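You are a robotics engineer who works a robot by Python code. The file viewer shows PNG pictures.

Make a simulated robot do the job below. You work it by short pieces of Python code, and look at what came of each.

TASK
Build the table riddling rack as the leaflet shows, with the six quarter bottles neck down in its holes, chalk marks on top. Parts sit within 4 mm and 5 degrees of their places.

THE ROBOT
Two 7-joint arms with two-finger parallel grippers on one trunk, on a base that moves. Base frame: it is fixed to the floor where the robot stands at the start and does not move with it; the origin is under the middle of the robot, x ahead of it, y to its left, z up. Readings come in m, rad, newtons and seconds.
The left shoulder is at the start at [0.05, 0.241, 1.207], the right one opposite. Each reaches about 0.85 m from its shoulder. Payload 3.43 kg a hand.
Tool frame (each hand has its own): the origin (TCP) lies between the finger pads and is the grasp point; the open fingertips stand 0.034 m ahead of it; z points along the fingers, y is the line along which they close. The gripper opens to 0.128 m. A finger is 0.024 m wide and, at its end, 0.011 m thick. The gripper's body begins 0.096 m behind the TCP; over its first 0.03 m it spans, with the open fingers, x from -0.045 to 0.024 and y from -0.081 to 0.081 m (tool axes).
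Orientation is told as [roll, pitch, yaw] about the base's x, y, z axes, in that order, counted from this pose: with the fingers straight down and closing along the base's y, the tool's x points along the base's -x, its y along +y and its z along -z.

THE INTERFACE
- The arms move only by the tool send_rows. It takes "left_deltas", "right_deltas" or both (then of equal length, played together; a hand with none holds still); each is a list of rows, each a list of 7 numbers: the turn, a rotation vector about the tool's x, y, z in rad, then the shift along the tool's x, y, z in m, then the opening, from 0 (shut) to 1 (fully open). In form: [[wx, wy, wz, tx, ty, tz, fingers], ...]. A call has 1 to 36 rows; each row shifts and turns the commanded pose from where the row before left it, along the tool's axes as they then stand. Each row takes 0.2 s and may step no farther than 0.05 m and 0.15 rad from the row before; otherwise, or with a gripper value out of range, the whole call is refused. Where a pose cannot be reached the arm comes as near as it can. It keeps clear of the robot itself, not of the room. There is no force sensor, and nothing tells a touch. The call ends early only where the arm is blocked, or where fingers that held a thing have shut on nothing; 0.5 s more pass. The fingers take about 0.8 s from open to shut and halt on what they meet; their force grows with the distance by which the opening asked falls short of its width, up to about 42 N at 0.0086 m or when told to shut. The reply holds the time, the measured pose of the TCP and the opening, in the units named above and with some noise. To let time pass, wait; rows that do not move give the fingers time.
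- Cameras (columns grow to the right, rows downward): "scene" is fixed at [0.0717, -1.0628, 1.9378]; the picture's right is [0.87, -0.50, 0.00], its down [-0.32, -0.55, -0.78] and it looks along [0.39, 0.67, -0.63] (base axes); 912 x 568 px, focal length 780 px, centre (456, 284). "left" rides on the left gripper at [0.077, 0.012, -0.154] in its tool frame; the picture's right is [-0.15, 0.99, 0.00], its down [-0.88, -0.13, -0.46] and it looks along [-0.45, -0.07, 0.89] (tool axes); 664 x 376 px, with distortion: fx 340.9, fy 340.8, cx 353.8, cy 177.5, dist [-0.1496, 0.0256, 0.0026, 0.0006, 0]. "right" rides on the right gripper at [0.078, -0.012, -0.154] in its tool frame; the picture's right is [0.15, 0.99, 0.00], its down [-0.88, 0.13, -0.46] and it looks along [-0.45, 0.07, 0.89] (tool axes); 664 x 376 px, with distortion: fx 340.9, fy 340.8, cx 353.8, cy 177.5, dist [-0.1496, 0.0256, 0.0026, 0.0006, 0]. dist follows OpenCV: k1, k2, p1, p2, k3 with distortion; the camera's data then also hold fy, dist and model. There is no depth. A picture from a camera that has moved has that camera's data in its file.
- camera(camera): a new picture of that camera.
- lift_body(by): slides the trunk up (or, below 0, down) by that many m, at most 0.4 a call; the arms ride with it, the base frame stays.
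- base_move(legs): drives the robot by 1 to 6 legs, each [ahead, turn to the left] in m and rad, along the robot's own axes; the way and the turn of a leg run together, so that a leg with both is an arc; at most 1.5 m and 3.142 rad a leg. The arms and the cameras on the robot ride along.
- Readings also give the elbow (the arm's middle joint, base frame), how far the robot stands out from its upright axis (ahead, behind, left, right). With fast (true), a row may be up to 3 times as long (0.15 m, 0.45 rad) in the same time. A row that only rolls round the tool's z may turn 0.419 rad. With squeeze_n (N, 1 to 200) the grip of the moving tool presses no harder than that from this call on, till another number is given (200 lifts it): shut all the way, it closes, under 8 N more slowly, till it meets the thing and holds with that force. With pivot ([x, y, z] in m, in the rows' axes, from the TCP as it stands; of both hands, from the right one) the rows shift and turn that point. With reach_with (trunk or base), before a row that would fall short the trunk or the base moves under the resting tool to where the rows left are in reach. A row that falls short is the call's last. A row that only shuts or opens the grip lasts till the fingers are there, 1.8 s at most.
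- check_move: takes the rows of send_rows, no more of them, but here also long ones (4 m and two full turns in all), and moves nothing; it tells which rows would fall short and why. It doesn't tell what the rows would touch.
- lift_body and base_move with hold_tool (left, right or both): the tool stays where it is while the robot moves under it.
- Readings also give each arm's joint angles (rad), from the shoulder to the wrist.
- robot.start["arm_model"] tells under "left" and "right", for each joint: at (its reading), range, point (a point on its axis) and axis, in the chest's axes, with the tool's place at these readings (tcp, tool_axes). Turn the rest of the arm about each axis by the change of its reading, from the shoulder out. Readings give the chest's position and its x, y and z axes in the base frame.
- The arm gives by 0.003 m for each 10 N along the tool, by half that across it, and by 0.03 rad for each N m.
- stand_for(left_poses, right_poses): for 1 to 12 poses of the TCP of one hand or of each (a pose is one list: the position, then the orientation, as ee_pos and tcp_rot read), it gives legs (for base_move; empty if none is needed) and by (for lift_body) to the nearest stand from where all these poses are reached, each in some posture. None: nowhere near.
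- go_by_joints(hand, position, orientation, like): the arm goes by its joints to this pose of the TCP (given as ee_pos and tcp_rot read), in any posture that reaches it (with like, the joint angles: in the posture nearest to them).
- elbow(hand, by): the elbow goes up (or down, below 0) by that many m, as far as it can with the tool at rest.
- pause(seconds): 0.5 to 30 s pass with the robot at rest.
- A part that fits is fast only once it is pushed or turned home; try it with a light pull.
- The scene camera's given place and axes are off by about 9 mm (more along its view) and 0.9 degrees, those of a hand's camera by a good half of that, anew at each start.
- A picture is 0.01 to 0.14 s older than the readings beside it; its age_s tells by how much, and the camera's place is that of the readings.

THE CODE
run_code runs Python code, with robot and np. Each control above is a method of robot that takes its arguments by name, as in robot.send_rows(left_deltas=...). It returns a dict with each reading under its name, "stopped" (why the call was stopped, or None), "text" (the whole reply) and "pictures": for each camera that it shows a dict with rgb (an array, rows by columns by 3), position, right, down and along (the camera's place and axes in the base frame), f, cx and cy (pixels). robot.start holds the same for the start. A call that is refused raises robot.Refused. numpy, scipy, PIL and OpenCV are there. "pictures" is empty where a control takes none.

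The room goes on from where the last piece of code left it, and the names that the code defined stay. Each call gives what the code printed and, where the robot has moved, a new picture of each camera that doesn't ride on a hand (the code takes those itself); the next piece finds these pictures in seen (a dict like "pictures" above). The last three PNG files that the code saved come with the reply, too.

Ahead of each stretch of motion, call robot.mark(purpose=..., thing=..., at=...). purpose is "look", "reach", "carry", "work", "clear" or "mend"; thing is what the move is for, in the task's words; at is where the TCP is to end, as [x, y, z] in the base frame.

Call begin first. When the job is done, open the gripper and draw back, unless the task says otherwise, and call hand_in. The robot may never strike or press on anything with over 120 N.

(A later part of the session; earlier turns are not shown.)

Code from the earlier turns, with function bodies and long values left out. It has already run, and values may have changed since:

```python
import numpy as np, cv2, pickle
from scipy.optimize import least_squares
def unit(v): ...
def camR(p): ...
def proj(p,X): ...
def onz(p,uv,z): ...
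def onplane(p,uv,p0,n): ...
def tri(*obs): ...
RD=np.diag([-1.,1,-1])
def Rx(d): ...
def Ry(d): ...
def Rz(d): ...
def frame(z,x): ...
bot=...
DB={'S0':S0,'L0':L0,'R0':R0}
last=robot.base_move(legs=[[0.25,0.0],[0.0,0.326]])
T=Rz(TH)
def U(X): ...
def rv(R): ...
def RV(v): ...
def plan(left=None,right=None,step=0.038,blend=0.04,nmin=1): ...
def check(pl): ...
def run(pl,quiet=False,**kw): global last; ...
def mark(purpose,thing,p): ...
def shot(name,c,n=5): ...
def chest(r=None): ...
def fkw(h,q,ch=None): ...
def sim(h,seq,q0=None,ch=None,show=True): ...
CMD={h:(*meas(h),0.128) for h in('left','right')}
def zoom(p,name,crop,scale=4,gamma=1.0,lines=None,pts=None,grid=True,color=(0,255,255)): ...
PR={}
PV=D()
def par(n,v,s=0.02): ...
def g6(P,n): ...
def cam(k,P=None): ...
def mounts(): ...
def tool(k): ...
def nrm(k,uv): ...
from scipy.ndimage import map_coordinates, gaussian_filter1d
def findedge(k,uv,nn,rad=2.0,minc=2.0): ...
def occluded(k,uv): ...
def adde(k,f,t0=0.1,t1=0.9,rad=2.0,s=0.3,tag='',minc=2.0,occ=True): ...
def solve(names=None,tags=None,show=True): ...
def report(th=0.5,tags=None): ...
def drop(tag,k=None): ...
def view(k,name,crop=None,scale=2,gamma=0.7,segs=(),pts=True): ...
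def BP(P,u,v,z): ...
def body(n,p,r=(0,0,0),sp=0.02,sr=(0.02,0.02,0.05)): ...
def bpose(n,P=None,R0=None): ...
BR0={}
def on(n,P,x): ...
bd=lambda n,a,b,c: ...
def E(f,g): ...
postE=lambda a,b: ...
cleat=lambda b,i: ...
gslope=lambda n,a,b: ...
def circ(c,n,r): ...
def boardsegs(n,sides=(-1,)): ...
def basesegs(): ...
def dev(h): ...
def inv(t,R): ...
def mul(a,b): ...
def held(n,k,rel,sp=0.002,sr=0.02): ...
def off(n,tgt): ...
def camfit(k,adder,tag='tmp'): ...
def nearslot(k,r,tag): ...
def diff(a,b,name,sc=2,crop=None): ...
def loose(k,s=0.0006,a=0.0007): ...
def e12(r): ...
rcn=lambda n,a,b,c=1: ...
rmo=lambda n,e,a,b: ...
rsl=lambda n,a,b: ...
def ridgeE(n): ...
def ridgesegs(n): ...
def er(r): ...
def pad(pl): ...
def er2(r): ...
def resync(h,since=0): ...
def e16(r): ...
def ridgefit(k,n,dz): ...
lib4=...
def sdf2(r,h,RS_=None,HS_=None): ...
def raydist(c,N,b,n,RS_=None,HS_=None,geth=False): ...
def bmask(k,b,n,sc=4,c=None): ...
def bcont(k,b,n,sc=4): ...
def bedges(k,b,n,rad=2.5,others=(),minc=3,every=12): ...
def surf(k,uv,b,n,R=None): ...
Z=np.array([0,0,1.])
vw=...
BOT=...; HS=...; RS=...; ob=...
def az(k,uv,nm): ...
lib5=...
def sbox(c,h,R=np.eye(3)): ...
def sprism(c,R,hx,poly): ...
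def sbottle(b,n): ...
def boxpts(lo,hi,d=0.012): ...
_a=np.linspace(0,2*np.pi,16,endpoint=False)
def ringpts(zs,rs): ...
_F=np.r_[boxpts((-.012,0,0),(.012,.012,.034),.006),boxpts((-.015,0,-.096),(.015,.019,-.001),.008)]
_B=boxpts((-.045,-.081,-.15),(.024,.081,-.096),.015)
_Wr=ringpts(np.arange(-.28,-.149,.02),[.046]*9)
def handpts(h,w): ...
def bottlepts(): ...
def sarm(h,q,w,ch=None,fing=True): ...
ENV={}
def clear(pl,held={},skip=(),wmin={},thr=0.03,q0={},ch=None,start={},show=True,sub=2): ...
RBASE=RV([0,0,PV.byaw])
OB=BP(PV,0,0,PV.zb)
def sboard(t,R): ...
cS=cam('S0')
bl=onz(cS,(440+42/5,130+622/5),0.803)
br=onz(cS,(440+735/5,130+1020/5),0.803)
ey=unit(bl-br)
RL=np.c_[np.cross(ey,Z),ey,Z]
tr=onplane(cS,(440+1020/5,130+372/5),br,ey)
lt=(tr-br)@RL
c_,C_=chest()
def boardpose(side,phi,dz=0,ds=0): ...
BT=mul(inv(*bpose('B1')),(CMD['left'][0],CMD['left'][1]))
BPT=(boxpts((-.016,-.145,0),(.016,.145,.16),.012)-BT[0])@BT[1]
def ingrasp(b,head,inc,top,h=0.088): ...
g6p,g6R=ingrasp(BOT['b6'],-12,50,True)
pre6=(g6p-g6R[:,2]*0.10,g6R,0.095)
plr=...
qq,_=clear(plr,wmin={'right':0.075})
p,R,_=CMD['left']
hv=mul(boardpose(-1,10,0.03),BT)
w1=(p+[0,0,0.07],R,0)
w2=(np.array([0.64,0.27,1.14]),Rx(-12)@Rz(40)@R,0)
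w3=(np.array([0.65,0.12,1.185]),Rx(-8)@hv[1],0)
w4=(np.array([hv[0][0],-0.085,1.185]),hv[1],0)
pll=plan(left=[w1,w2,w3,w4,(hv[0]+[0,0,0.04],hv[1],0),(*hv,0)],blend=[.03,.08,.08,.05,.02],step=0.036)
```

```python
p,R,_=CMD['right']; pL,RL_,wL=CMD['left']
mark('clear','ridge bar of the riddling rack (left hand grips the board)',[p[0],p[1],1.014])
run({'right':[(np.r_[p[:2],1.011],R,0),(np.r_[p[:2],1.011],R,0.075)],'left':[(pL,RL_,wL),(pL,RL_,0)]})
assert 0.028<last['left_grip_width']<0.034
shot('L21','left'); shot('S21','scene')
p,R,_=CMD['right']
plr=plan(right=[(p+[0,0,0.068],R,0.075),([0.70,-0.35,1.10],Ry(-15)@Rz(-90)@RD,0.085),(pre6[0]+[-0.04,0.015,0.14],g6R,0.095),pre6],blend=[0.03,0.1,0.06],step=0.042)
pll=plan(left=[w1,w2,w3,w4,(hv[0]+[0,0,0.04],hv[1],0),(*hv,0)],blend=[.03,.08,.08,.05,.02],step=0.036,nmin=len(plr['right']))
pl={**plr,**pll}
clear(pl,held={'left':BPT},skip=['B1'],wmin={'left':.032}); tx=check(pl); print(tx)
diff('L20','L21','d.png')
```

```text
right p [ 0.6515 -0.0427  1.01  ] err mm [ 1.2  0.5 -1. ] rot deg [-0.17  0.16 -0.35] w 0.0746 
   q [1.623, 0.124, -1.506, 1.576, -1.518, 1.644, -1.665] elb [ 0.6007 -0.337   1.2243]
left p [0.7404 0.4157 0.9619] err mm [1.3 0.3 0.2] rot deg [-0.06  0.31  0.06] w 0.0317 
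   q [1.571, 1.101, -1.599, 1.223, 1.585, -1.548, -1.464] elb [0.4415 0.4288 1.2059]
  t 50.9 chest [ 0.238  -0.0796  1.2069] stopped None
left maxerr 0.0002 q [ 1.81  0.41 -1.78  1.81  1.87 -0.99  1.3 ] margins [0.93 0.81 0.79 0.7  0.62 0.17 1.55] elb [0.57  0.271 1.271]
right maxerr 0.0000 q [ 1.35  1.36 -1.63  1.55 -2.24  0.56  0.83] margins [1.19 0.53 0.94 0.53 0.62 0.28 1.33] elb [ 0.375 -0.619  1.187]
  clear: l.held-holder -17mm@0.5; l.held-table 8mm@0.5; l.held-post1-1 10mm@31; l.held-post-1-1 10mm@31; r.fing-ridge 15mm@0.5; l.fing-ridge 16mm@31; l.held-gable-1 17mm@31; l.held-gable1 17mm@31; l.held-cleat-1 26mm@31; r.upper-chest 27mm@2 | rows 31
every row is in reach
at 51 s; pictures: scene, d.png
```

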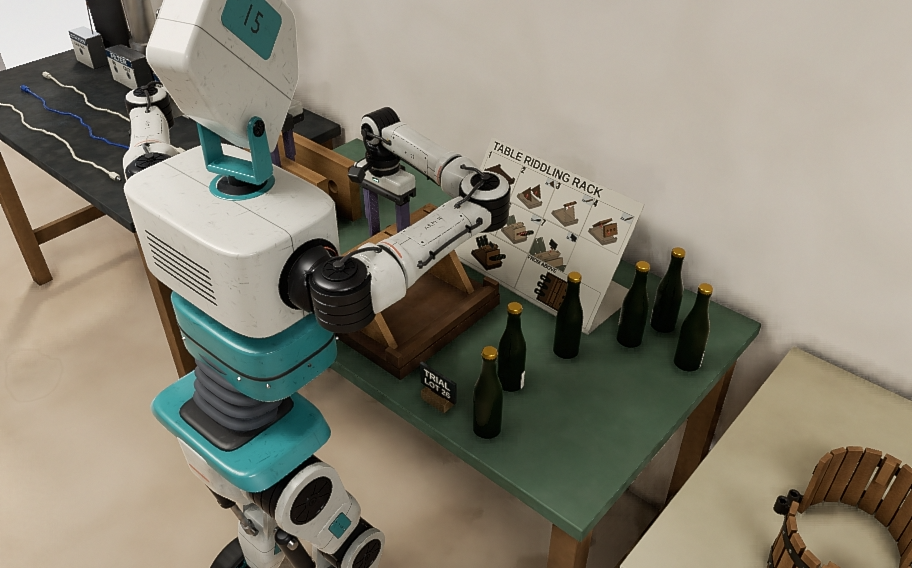

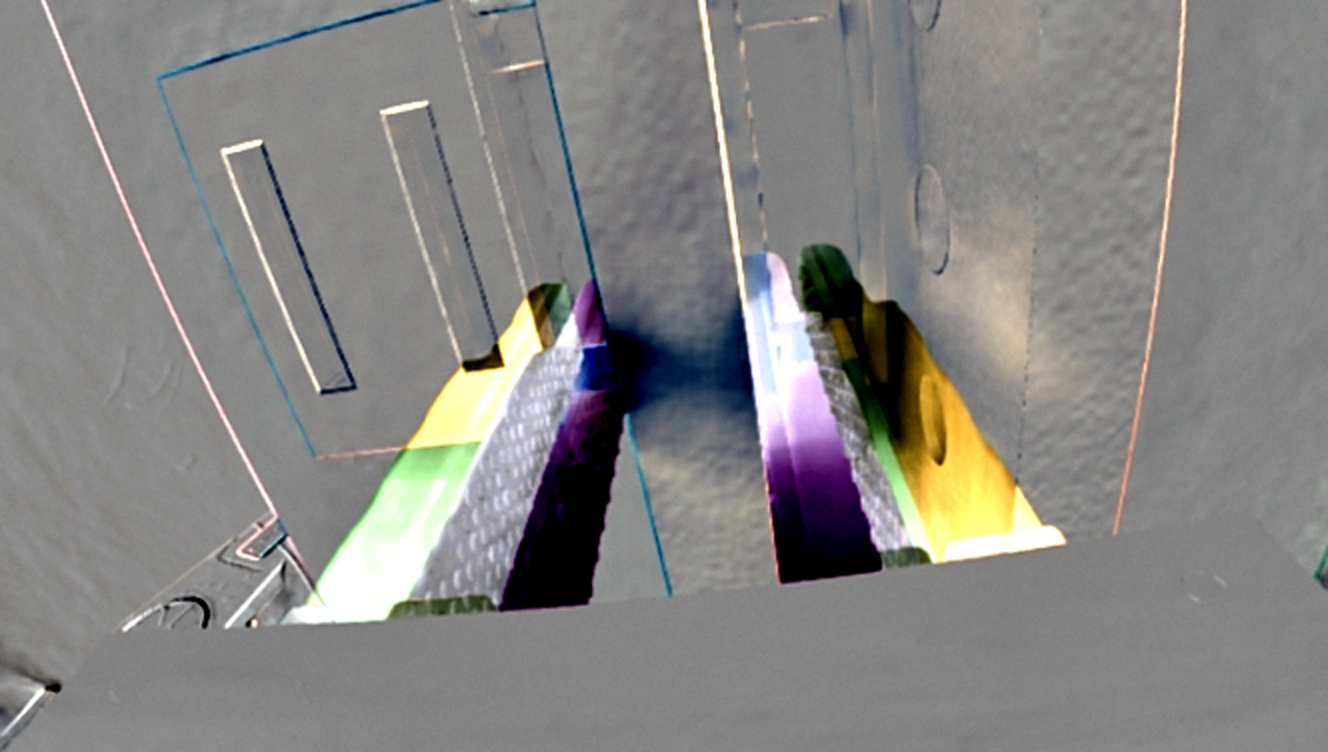

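```python
print(tri((cam('L0'),(520+333/5,968/5)),(cam('L11'),(1294/2.4,432/2.4))))
p,R,_=CMD['left']; w1=(p+[0,0,0.095],R,0)
pll=plan(left=[w1,w2,w3,w4,(hv[0]+[0,0,0.04],hv[1],0),(*hv,0)],blend=[.03,.08,.08,.05,.02],step=0.036,nmin=len(plr['right']))
pl={**plr,**pll}
_,res=clear(pl,held={'left':BPT},skip=['B1'],wmin={'left':.032}); tx=check(pl); assert 'every row' in tx
mark('carry','right board of the riddling rack',hv[0]-[0,0,0.03])
run(pl); dev('left'); dev('right')
shot('L22','left');shot('R22','right');shot('S22','scene'); mounts()
held('BH','L22',BT,sp=.0015,sr=.01)
BR0['RF']=RBASE; body('RF',OB+[0,0,PV.gh],sp=.001,sr=.004)
sg=basesegs()+boardsegs('BH')+ridgesegs('RF')
view('L22','a.png',segs=sg,scale=2.4);view('S22','c.png',(330,180,530,390),5,segs=sg)
zoom(DB['R22'],'b.png',(0,0,664,376),2,0.7,[c for c in [bcont('R22',BOT[n],Z) for n in BOT] if len(c)])
```

```text
(array([0.7202, 0.3166, 0.8182]), array([0.6174, 0.9344]))
left maxerr 0.0002 q [ 1.81  0.41 -1.79  1.81  1.88 -0.98  1.3 ] margins [0.92 0.81 0.78 0.7  0.61 0.16 1.54] elb [0.569 0.271 1.273]
right maxerr 0.0000 q [ 1.35  1.36 -1.63  1.55 -2.24  0.56  0.83] margins [1.19 0.53 0.94 0.53 0.62 0.28 1.33] elb [ 0.375 -0.619  1.187]
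  clear: l.held-holder -17mm@0.5; l.held-table 8mm@0.5; l.held-post1-1 10mm@31; l.held-post-1-1 10mm@31; r.fing-ridge 15mm@0.5; l.fing-ridge 16mm@31; l.held-gable-1 17mm@31; l.held-gable1 17mm@31; l.held-cleat-1 26mm@31; r.upper-chest 27mm@2 | rows 31
right p [ 0.8371 -0.6164  0.9515] err mm [-1.2  0.1 -1. ] rot deg [-0.05 -0.07 -0.18] w 0.0938 
   q [1.319, 1.361, -1.595, 1.555, -2.251, 0.562, 0.834] elb [ 0.3739 -0.6186  1.1847]
left p [ 0.6535 -0.1115  1.0145] err mm [0.8 2.3 1.4] rot deg [-0.06  0.03  0.02] w 0.0317 
   q [1.784, 0.426, -1.747, 1.815, 1.845, -1.016, 1.307] elb [0.5705 0.2738 1.2614]
  t 58.3 chest [ 0.2372 -0.0799  1.2082] stopped None
left true p [ 0.6527 -0.1115  1.0146] dev mm [-0.03  2.32  1.5 ] deg [ 0.01 -0.13  0.01]
right true p [ 0.8395 -0.6153  0.9542] dev mm [1.33 1.15 1.64] deg [-0.1 -0.  -0.1]
at 58 s; pictures: scene, a.png, c.png, b.png
```

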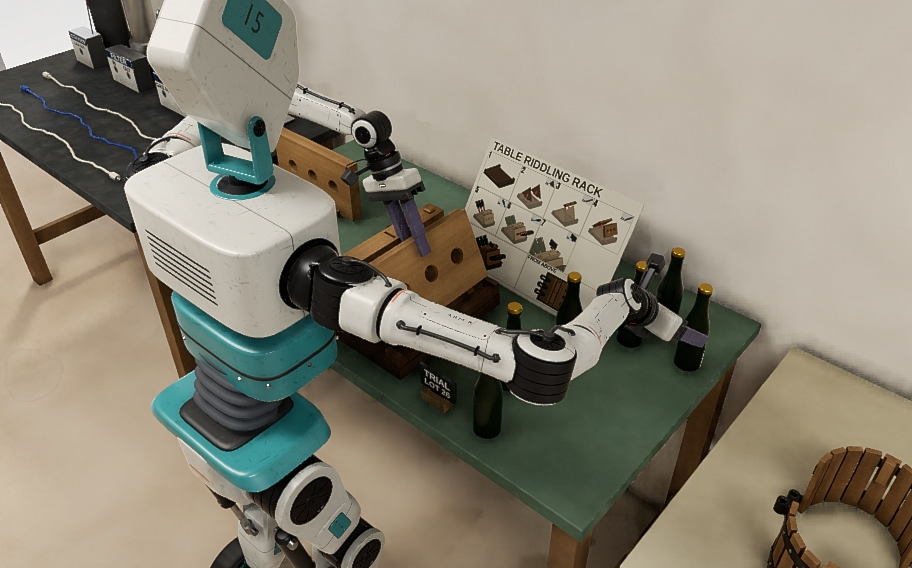

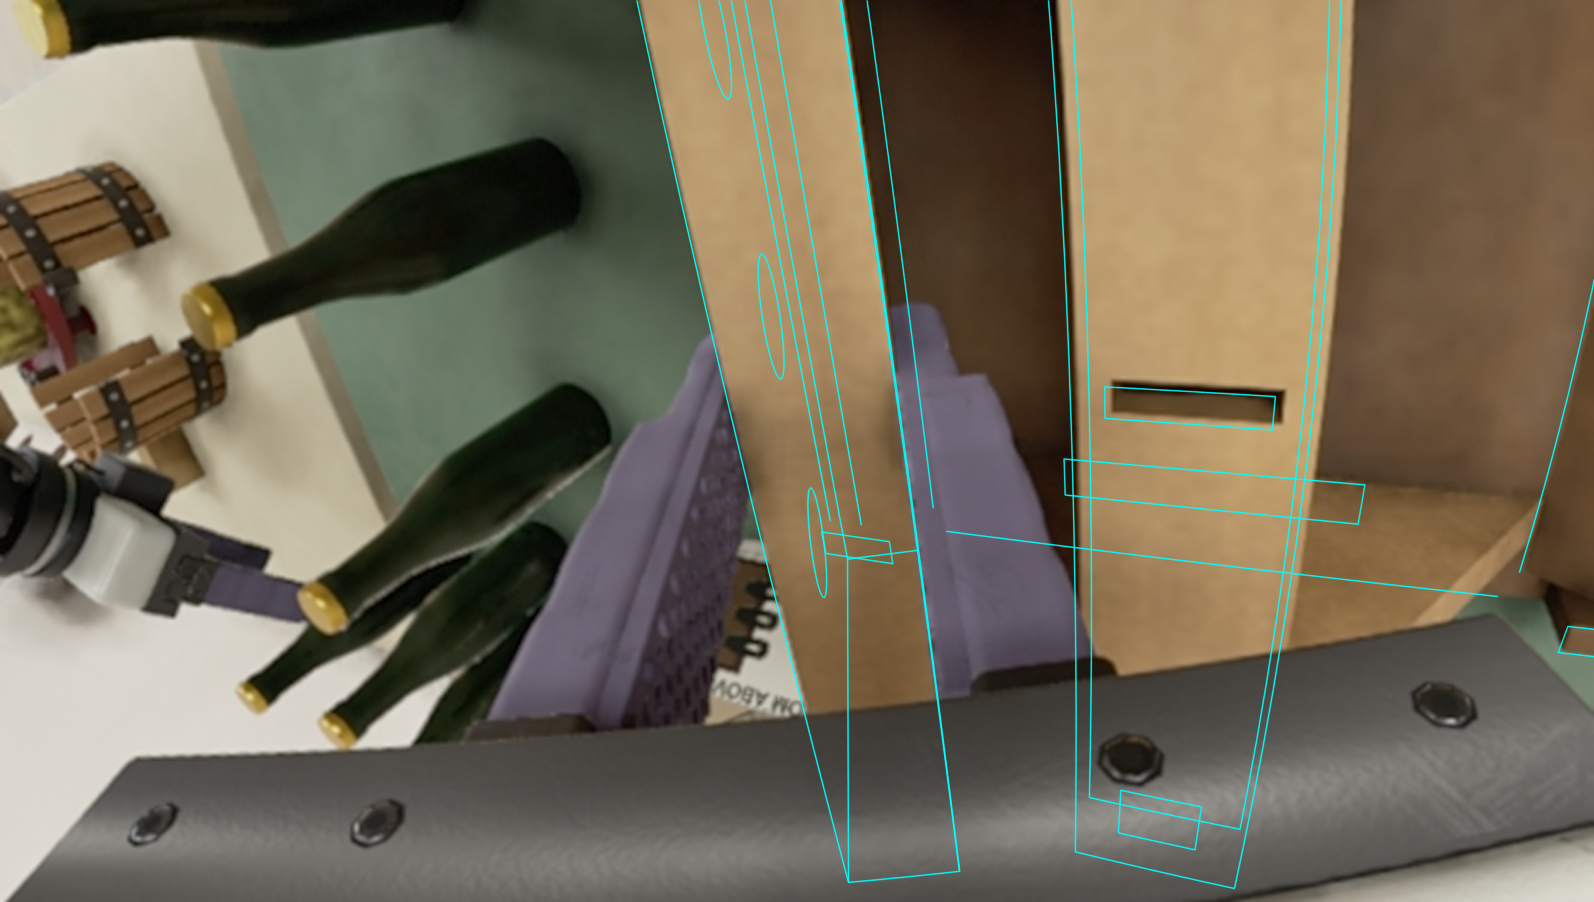

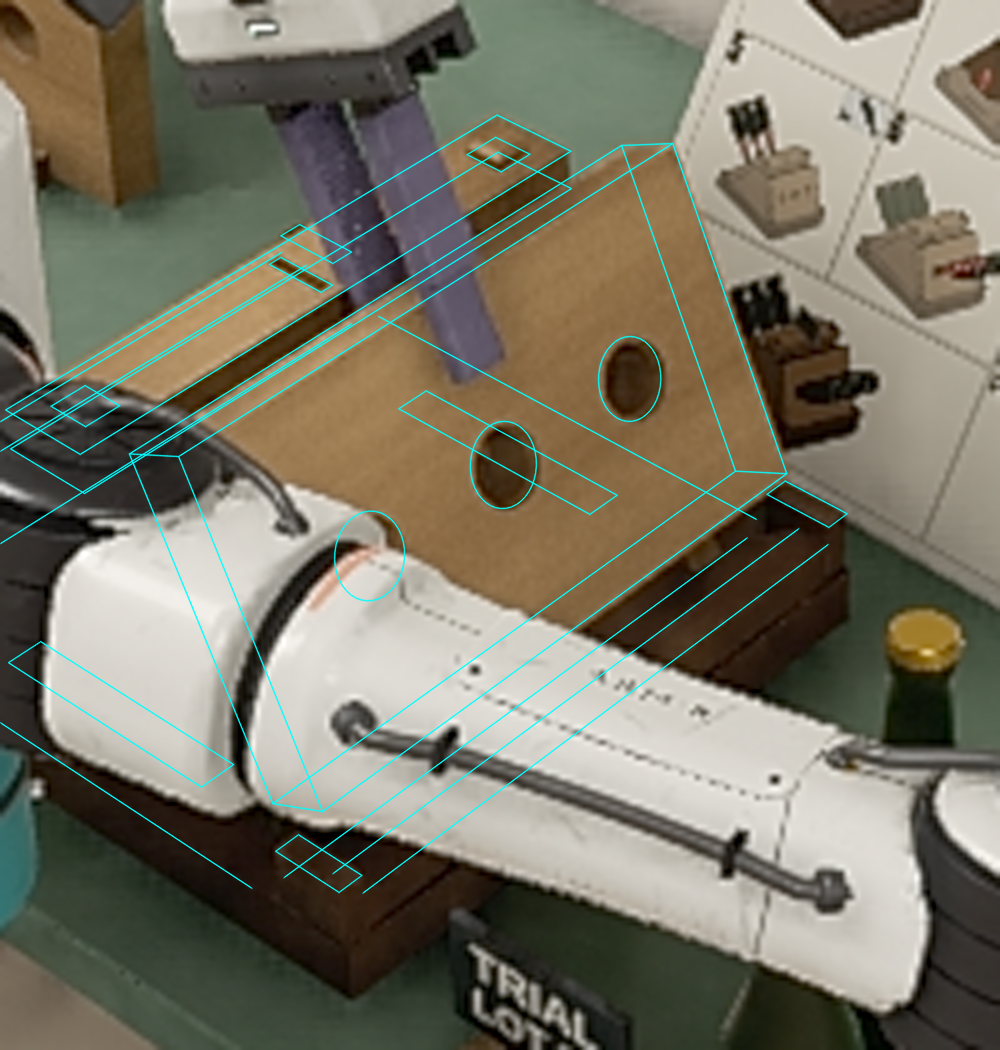

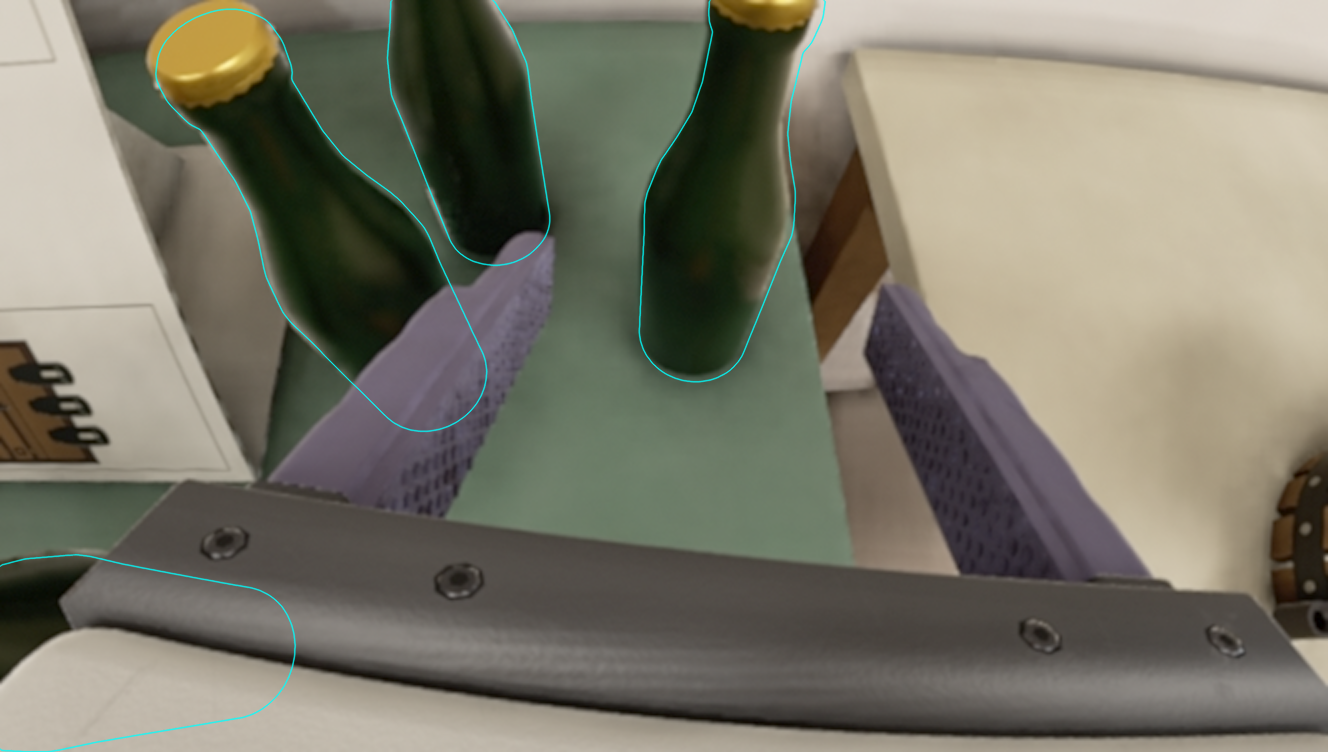

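```python
def loose(k,s=0.0009,a=0.001):
    for i in range(6): par(k+'_%d'%i,0,s if i<3 else a)
for n in list(PR):
    if '_' in n: PR[n]=(0,0.0009 if int(n[-1])<3 else 0.001)
loose('L22')
def e22(r):
    for k in('L22','S22'): drop('e.',k)
    Q=ridgeE('RF');k='L22'
    for i in(1,3): adde(k,Q['top'][i],.2,.8,rad=r,tag='e.RFt%d'%i)
    for i,e in enumerate(Q['sl']): adde(k,e,*((.15,.85) if i%2==0 else (.35,.65)),rad=r,tag='e.RFs%d'%i)
    for a in(-1,1): adde(k,E(bd('BH',a,-1,1),bd('BH',a,1,1)),.2,.8,rad=2,tag='e.BHt%d'%a)
    adde(k,cleat(1,0),.5,.85,rad=2,tag='e.cl0',minc=1);adde(k,gslope('F1',1,1),.1,.4,rad=2,tag='e.F1')
    k='S22'
    adde(k,E(bd('BH',-1,-1,0),bd('BH',-1,-1,1)),.05,.95,rad=1.5,tag='e.BHe');adde(k,E(bd('BH',-1,-1,0),bd('BH',-1,1,0)),.03,.42,rad=1.5,tag='e.BHb');adde(k,E(bd('BH',-1,-1,1),bd('BH',1,-1,1)),.2,.8,rad=1.5,tag='e.BHc');adde(k,E(bd('BH',1,-1,1),bd('BH',1,1,1)),.02,.12,rad=1.5,tag='e.BHd')
    adde(k,Q['top'][2],.15,.85,rad=1.5,tag='e.RFe');adde(k,Q['top'][1],.2,.55,rad=1.5,tag='e.RFl')
    adde(k,postE(1,-1)[2],.25,.85,rad=1.5,tag='e.post')
e22(4.5);solve(show=False);e22(2);solve(show=False);report(.6)
off('BH',boardpose(-1,10));off('RF',(OB+[0,0,PV.gh],RBASE))
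print(g6(PV,'L22_')*1e3,g6(PV,'left')*1e3,PV.dl,PV.pu0)
def ctool(k):
    t_,R_=tool(k); e=g6(PV,k+'_'); Rc=T.T@camR(DB[k]); dR=Rc@RV(e[3:])@Rc.T; c=U(DB[k]['position'])
    return c+e[:3]+dR@(t_-c),dR@R_
print('by tool',(mul(ctool('L22'),inv(*BT))[0]-boardpose(-1,10)[0])*1e3)
print('ends',[((on('BH',PV,(-.016,b*PV.dl,0))-BP(PV,0,0,PV.zb))@RV([0,0,PV.byaw])) for b in(-1,1)])
```

```text
L1 base9 pt [ 1.25 -0.35]
R1 brd1 pt [-0.11  2.12]
S0 ridge3 pt [-1.36  1.23]
R14 rc0 pt [-1.27 -0.88]
R14 rc1 pt [-1.76 -0.01]
R14 fing1 pt [-1.09  1.33]
R14 fing2 pt [0.16 1.58]
L0 e.cl1-1 edge n 8 mean -0.43 sd 1.16
L1 e.cl1-1 edge n 20 mean 0.04 sd 1.14
L3 e.G1s-1 edge n 25 mean -0.29 sd 0.74
L3 e.G2x1 edge n 8 mean 0.18 sd 0.61
L12 e.F1s edge n 18 mean -0.11 sd 0.73
L11 e.G1x1 edge n 6 mean 0.14 sd 0.65
L22 e.BHt-1 edge n 21 mean -0.14 sd 0.66
S22 e.BHd edge n 3 mean 0.25 sd 0.95
offset mm [ 0.36  1.01 30.98] deg [-0.21  0.26 -0.29]
offset mm [-0.83  0.53  0.58] deg [ 0.01 -0.05 -0.11]
[ 0.7653 -0.684  -0.137  -0.0943 -0.2082 -0.113 ] [ 6.439  -0.4603 10.9888  6.5567 -0.9247  4.5554] 0.1447388749204564 0.14687500587081978
by tool [ 1.1387  1.5731 31.3479]
ends [array([ 0.1447, -0.1508,  0.0486]), array([-0.1448, -0.1491,  0.05  ])]
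at 58 s; pictures: none, as the robot has not moved
```

```python
p,R,_=CMD['left']; p=p+[-0.0003,-0.001,0]; R=Rz(0.2)@R
mark('carry','right board of the riddling rack',p-[0,0,0.031])
run({'left':[(p-[0,0,d],R,0) for d in(0.003,0.009,0.016,0.021,0.025)]}); d=dev('left')
assert d[2]<0.004
run({'left':[(p-[0,0,d],R,0) for d in(0.028,0.031,0.034)]}); d=dev('left')
shot('L23','left');shot('S23','scene')
def setbody(n,tR,sp=.002,sr=.01): BR0[n]=tR[1]; body(n,tR[0],sp=sp,sr=sr)
setbody('BI',boardpose(-1,10))
sg=boardsegs('BI')
view('L23','a.png',segs=sg+ridgesegs('RF'),scale=2.4);view('S23','c.png',(330,180,530,390),5,segs=sg)
```

```text
left p [ 0.6533 -0.1133  0.99  ] err mm [0.9 1.5 1.9] rot deg [-0.06 -0.09 -0.18] w 0.0317 
   q [1.74, 0.417, -1.777, 1.819, 1.791, -0.976, 1.319] elb [0.5721 0.2725 1.2518]
  t 59.7 chest [ 0.2373 -0.08    1.2082] stopped None
left true p [ 0.6523 -0.1135  0.9894] dev mm [-0.07  1.32  1.34] deg [-0.06 -0.18 -0.02]
left p [ 0.6533 -0.113   0.9841] err mm [1.  1.7 5. ] rot deg [-0.35 -0.14 -0.3 ] w 0.0317 
   q [1.726, 0.421, -1.78, 1.817, 1.782, -0.967, 1.312] elb [0.5721 0.2719 1.2483]
  t 60.6 chest [ 0.2368 -0.0794  1.2084] stopped None
left true p [ 0.6521 -0.1135  0.9849] dev mm [-0.34  1.31  5.86] deg [-0.33 -0.01 -0.12]
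at 61 s; pictures: scene, a.png, c.png
```

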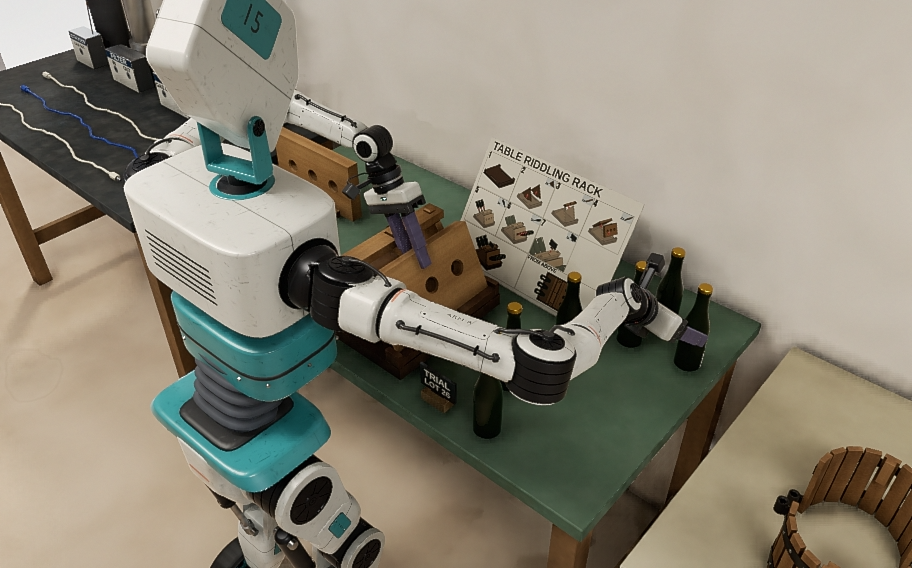

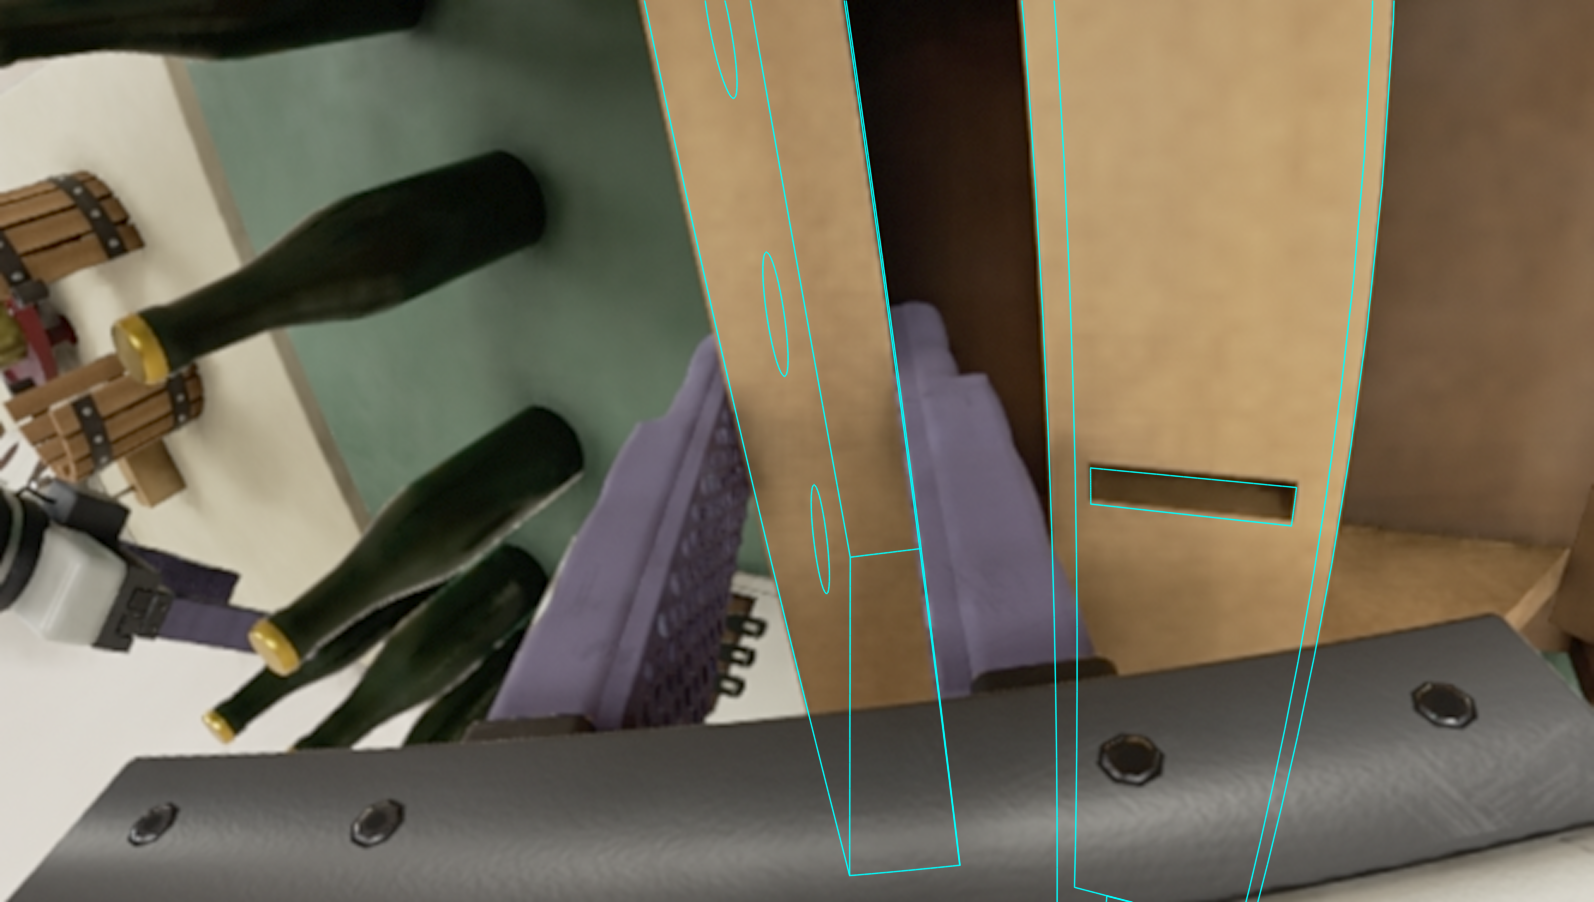

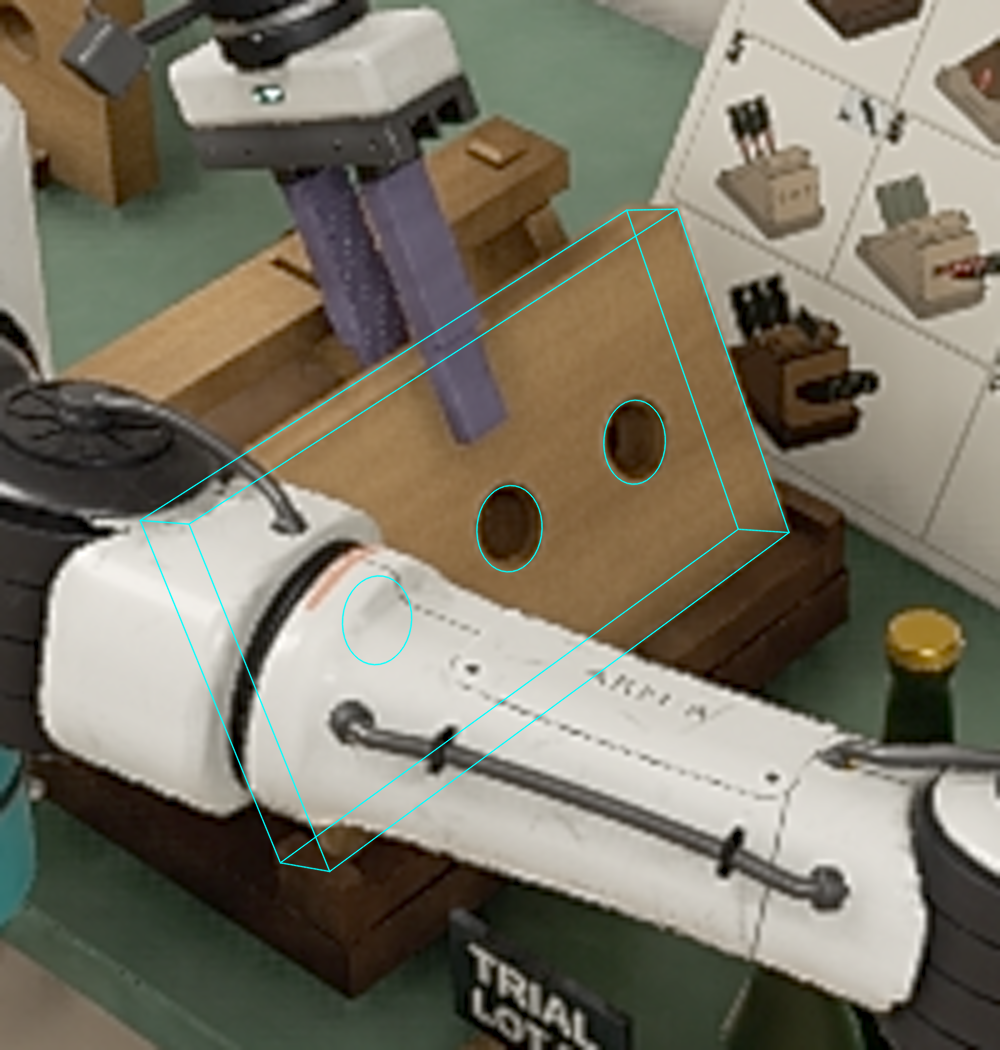

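```python
t_,R_=tool('L23'); c=cam('L23')
for uv in [(937,312),(952,375),(987,376),(1030,480),(1060,570),(1090,650),(903,400),(938,690)]:
    print(uv,(onplane(c,np.array(uv)/2.4,t_+R_[:,0]*.012,R_[:,0])-t_)@R_)
def release(side,Rg,u0,lead=0.0):
    # Rg: tool orientation while gripping at phi=10; returns poses
    out=[]
    ks=np.array([(10,25,.037,.036),(10,24,.033,.042),(10,21,.027,.053),(10,17,.022,.065),(9.5,11,.018,.077),(8.5,5,.016,.086),(7,-1,.015,.090),(5.2,-7,.015,.090),(3.4,-12,.015,.090),(1.9,-15,.014,.090),(1.0,-16,.012,.090),(0.8,-16,.005,.090),(0.8,-16,-.010,.090)])
    for phi,psi,l,w in ks[1:]:
        t,R=boardpose(side,phi); Ee=t+R@[.016,0,.16]
        zz=RBASE@[0,side*np.sin(np.radians(psi)),-np.cos(np.radians(psi))]; yy=RBASE@[0,side*np.cos(np.radians(psi)),np.sin(np.radians(psi))]
        out.append((Ee+zz*(l-.034+lead)+yy*w/2+u0,RV(RBASE[:,0]*side*np.radians(psi-25))@Rg,w))
    return out
p,R,_=CMD['left']
rel=release(-1,R,np.array([-0.0005,-0.0015,-0.0012]))
print(p);print(np.array([r[0] for r in rel]))
ENV.pop('B1')
st=(p+[0,-0.001,0.002],R,0.036)
clear({'left':rel},start={'left':st})
for r_,phi in zip(rel,[10,10,10,9.5,8.5,7,5.2,3.4,1.9,1,.8,0]):
    X=handpts('left',r_[2])['fing']; Xo=X[X[:,1]<0]@r_[1].T+r_[0]; Xi=X[X[:,1]>0]@r_[1].T+r_[0]
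    print(round(sboard(*boardpose(-1,phi))(Xo).min()*1e3,1),round(ENV['ridge'](Xi).min()*1e3,1),end=' | ')
```

```text
(937, 312) [0.012  0.0272 0.0261]
(952, 375) [ 0.012   0.0265 -0.0088]
(987, 376) [ 0.012   0.0325 -0.0113]
(1030, 480) [ 0.012   0.0329 -0.0477]
(1060, 570) [ 0.012   0.0324 -0.0681]
(1090, 650) [ 0.012   0.0325 -0.0818]
(903, 400) [ 0.012   0.0171 -0.0164]
(938, 690) [ 0.012   0.0166 -0.0846]
[ 0.6524 -0.1148  0.9791]
[[ 0.6525 -0.1184  0.9875]
 [ 0.6525 -0.1218  0.994 ]
 [ 0.6524 -0.1271  0.999 ]
 [ 0.6524 -0.1332  1.0002]
 [ 0.6523 -0.1375  0.9972]
 [ 0.6523 -0.1384  0.9911]
 [ 0.6523 -0.1362  0.983 ]
 [ 0.6524 -0.1334  0.9755]
 [ 0.6524 -0.131   0.971 ]
 [ 0.6524 -0.1299  0.9703]
 [ 0.6524 -0.1314  0.9766]
 [ 0.6523 -0.1356  0.991 ]]
left maxerr 0.0002 q [ 1.86 -0.21 -1.89  1.27  1.9  -1.59  1.37] margins [1.11 0.19 0.64 0.71 0.96 0.42 1.6 ] elb [0.574 0.081 1.287]
  clear: l.upper-chest -10mm@12; l.fing-ridge 3mm@10 | rows 12
10.2 5.8 | 19.7 7.3 | 30.1 8.9 | 38.8 9.7 | 42.9 9.7 | 40.1 8.4 | 31.7 6.8 | 23.4 5.1 | 18.2 3.6 | 17.2 2.8 | 22.3 4.4 | 35.1 5.5 |
at 61 s; pictures: none, as the robot has not moved
```

```python
_F=np.r_[boxpts((-.012,0,-.009),(.012,.011,.034),.006),boxpts((-.014,0,-.096),(.014,.017,-.010),.008)]
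print(check({'left':[st]+rel}))
c=cam('L12')
for uv in [(0,160),(160,290),(400,745)]:
    print([onplane(c,np.array(uv)/2.4,[0,0,z],Z).round(3) for z in(0.9,0.95)])
```

```text
every row is in reach
[array([0.268, 0.057, 0.9  ]), array([0.327, 0.051, 0.95 ])]
[array([0.309, 0.001, 0.9  ]), array([0.359, 0.007, 0.95 ])]
[array([ 0.308, -0.211,  0.9  ]), array([ 0.359, -0.16 ,  0.95 ])]
at 61 s; pictures: scene
```

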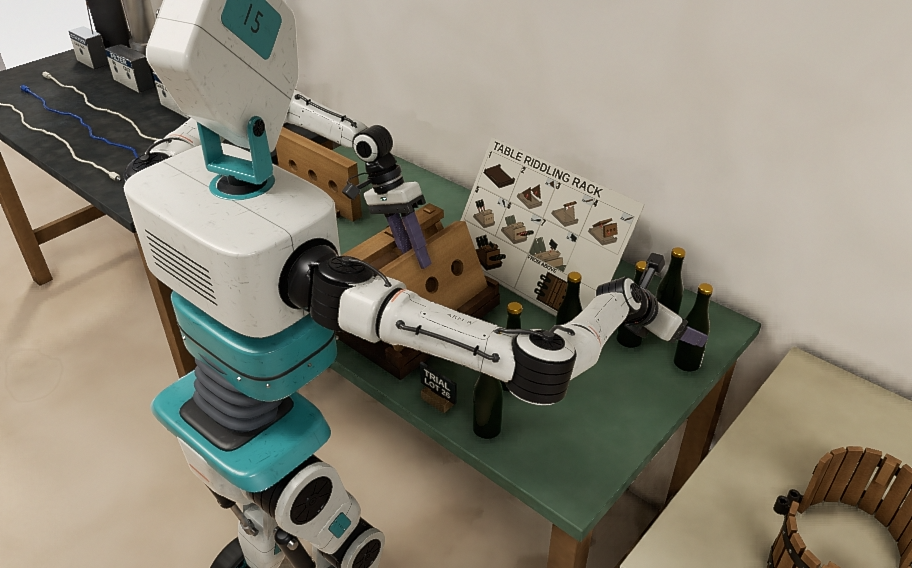

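```python
def release(side,Rg,u0,lead=0.0,pmin=-11):
    out=[]
    ks=np.array([(10,24,.033,.042),(10,21,.027,.052),(10,17,.022,.063),(9.5,12,.018,.073),(8.5,6.5,.016,.080),(7,1,.015,.084),(5.2,-4,.015,.084),(3.4,-8,.015,.084),(1.9,-10,.014,.084),(1.0,-11,.012,.084),(0.8,-11,.005,.084),(0.8,-11,-.010,.084)])
    for phi,psi,l,w in ks:
        psi=25+(psi-25)*(25-pmin)/36
        t,R=boardpose(side,phi); Ee=t+R@[.016,0,.16]
        zz=RBASE@[0,side*np.sin(np.radians(psi)),-np.cos(np.radians(psi))]; yy=RBASE@[0,side*np.cos(np.radians(psi)),np.sin(np.radians(psi))]
        out.append((Ee+zz*(l-.034+lead)+yy*w/2+u0,RV(RBASE[:,0]*side*np.radians(psi-25))@Rg,w))
    return out
rel=release(-1,R,np.array([-0.0005,-0.0015,-0.0012]))
mark('carry','right board of the riddling rack',rel[-1][0])
run({'left':[(st[0],R,0),st]},quiet=True); print(last['left_grip_width'])
run({'left':rel}); dev('left')
shot('L24','left');shot('S24','scene')
setbody('BR',boardpose(-1,0),sp=.002,sr=.01)
sg=boardsegs('BR')
view('L24','a.png',segs=sg+ridgesegs('RF'),scale=2.4);view('S24','c.png',(330,180,530,390),5,segs=sg)
```

```text
0.036
left p [ 0.6526 -0.1293  0.9968] err mm [0.2 0.6 0.5] rot deg [-0.08 -0.17  0.06] w 0.0844 
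   q [1.901, -0.117, -1.885, 1.379, 1.929, -1.492, 1.382] elb [0.5798 0.1114 1.2975]
  t 65.2 chest [ 0.237  -0.0787  1.2067] stopped None
left true p [ 0.6507 -0.1289  0.9982] dev mm [-1.68  0.93  1.85] deg [-0.05 -0.14  0.05]
at 65 s; pictures: scene, a.png, c.png
```

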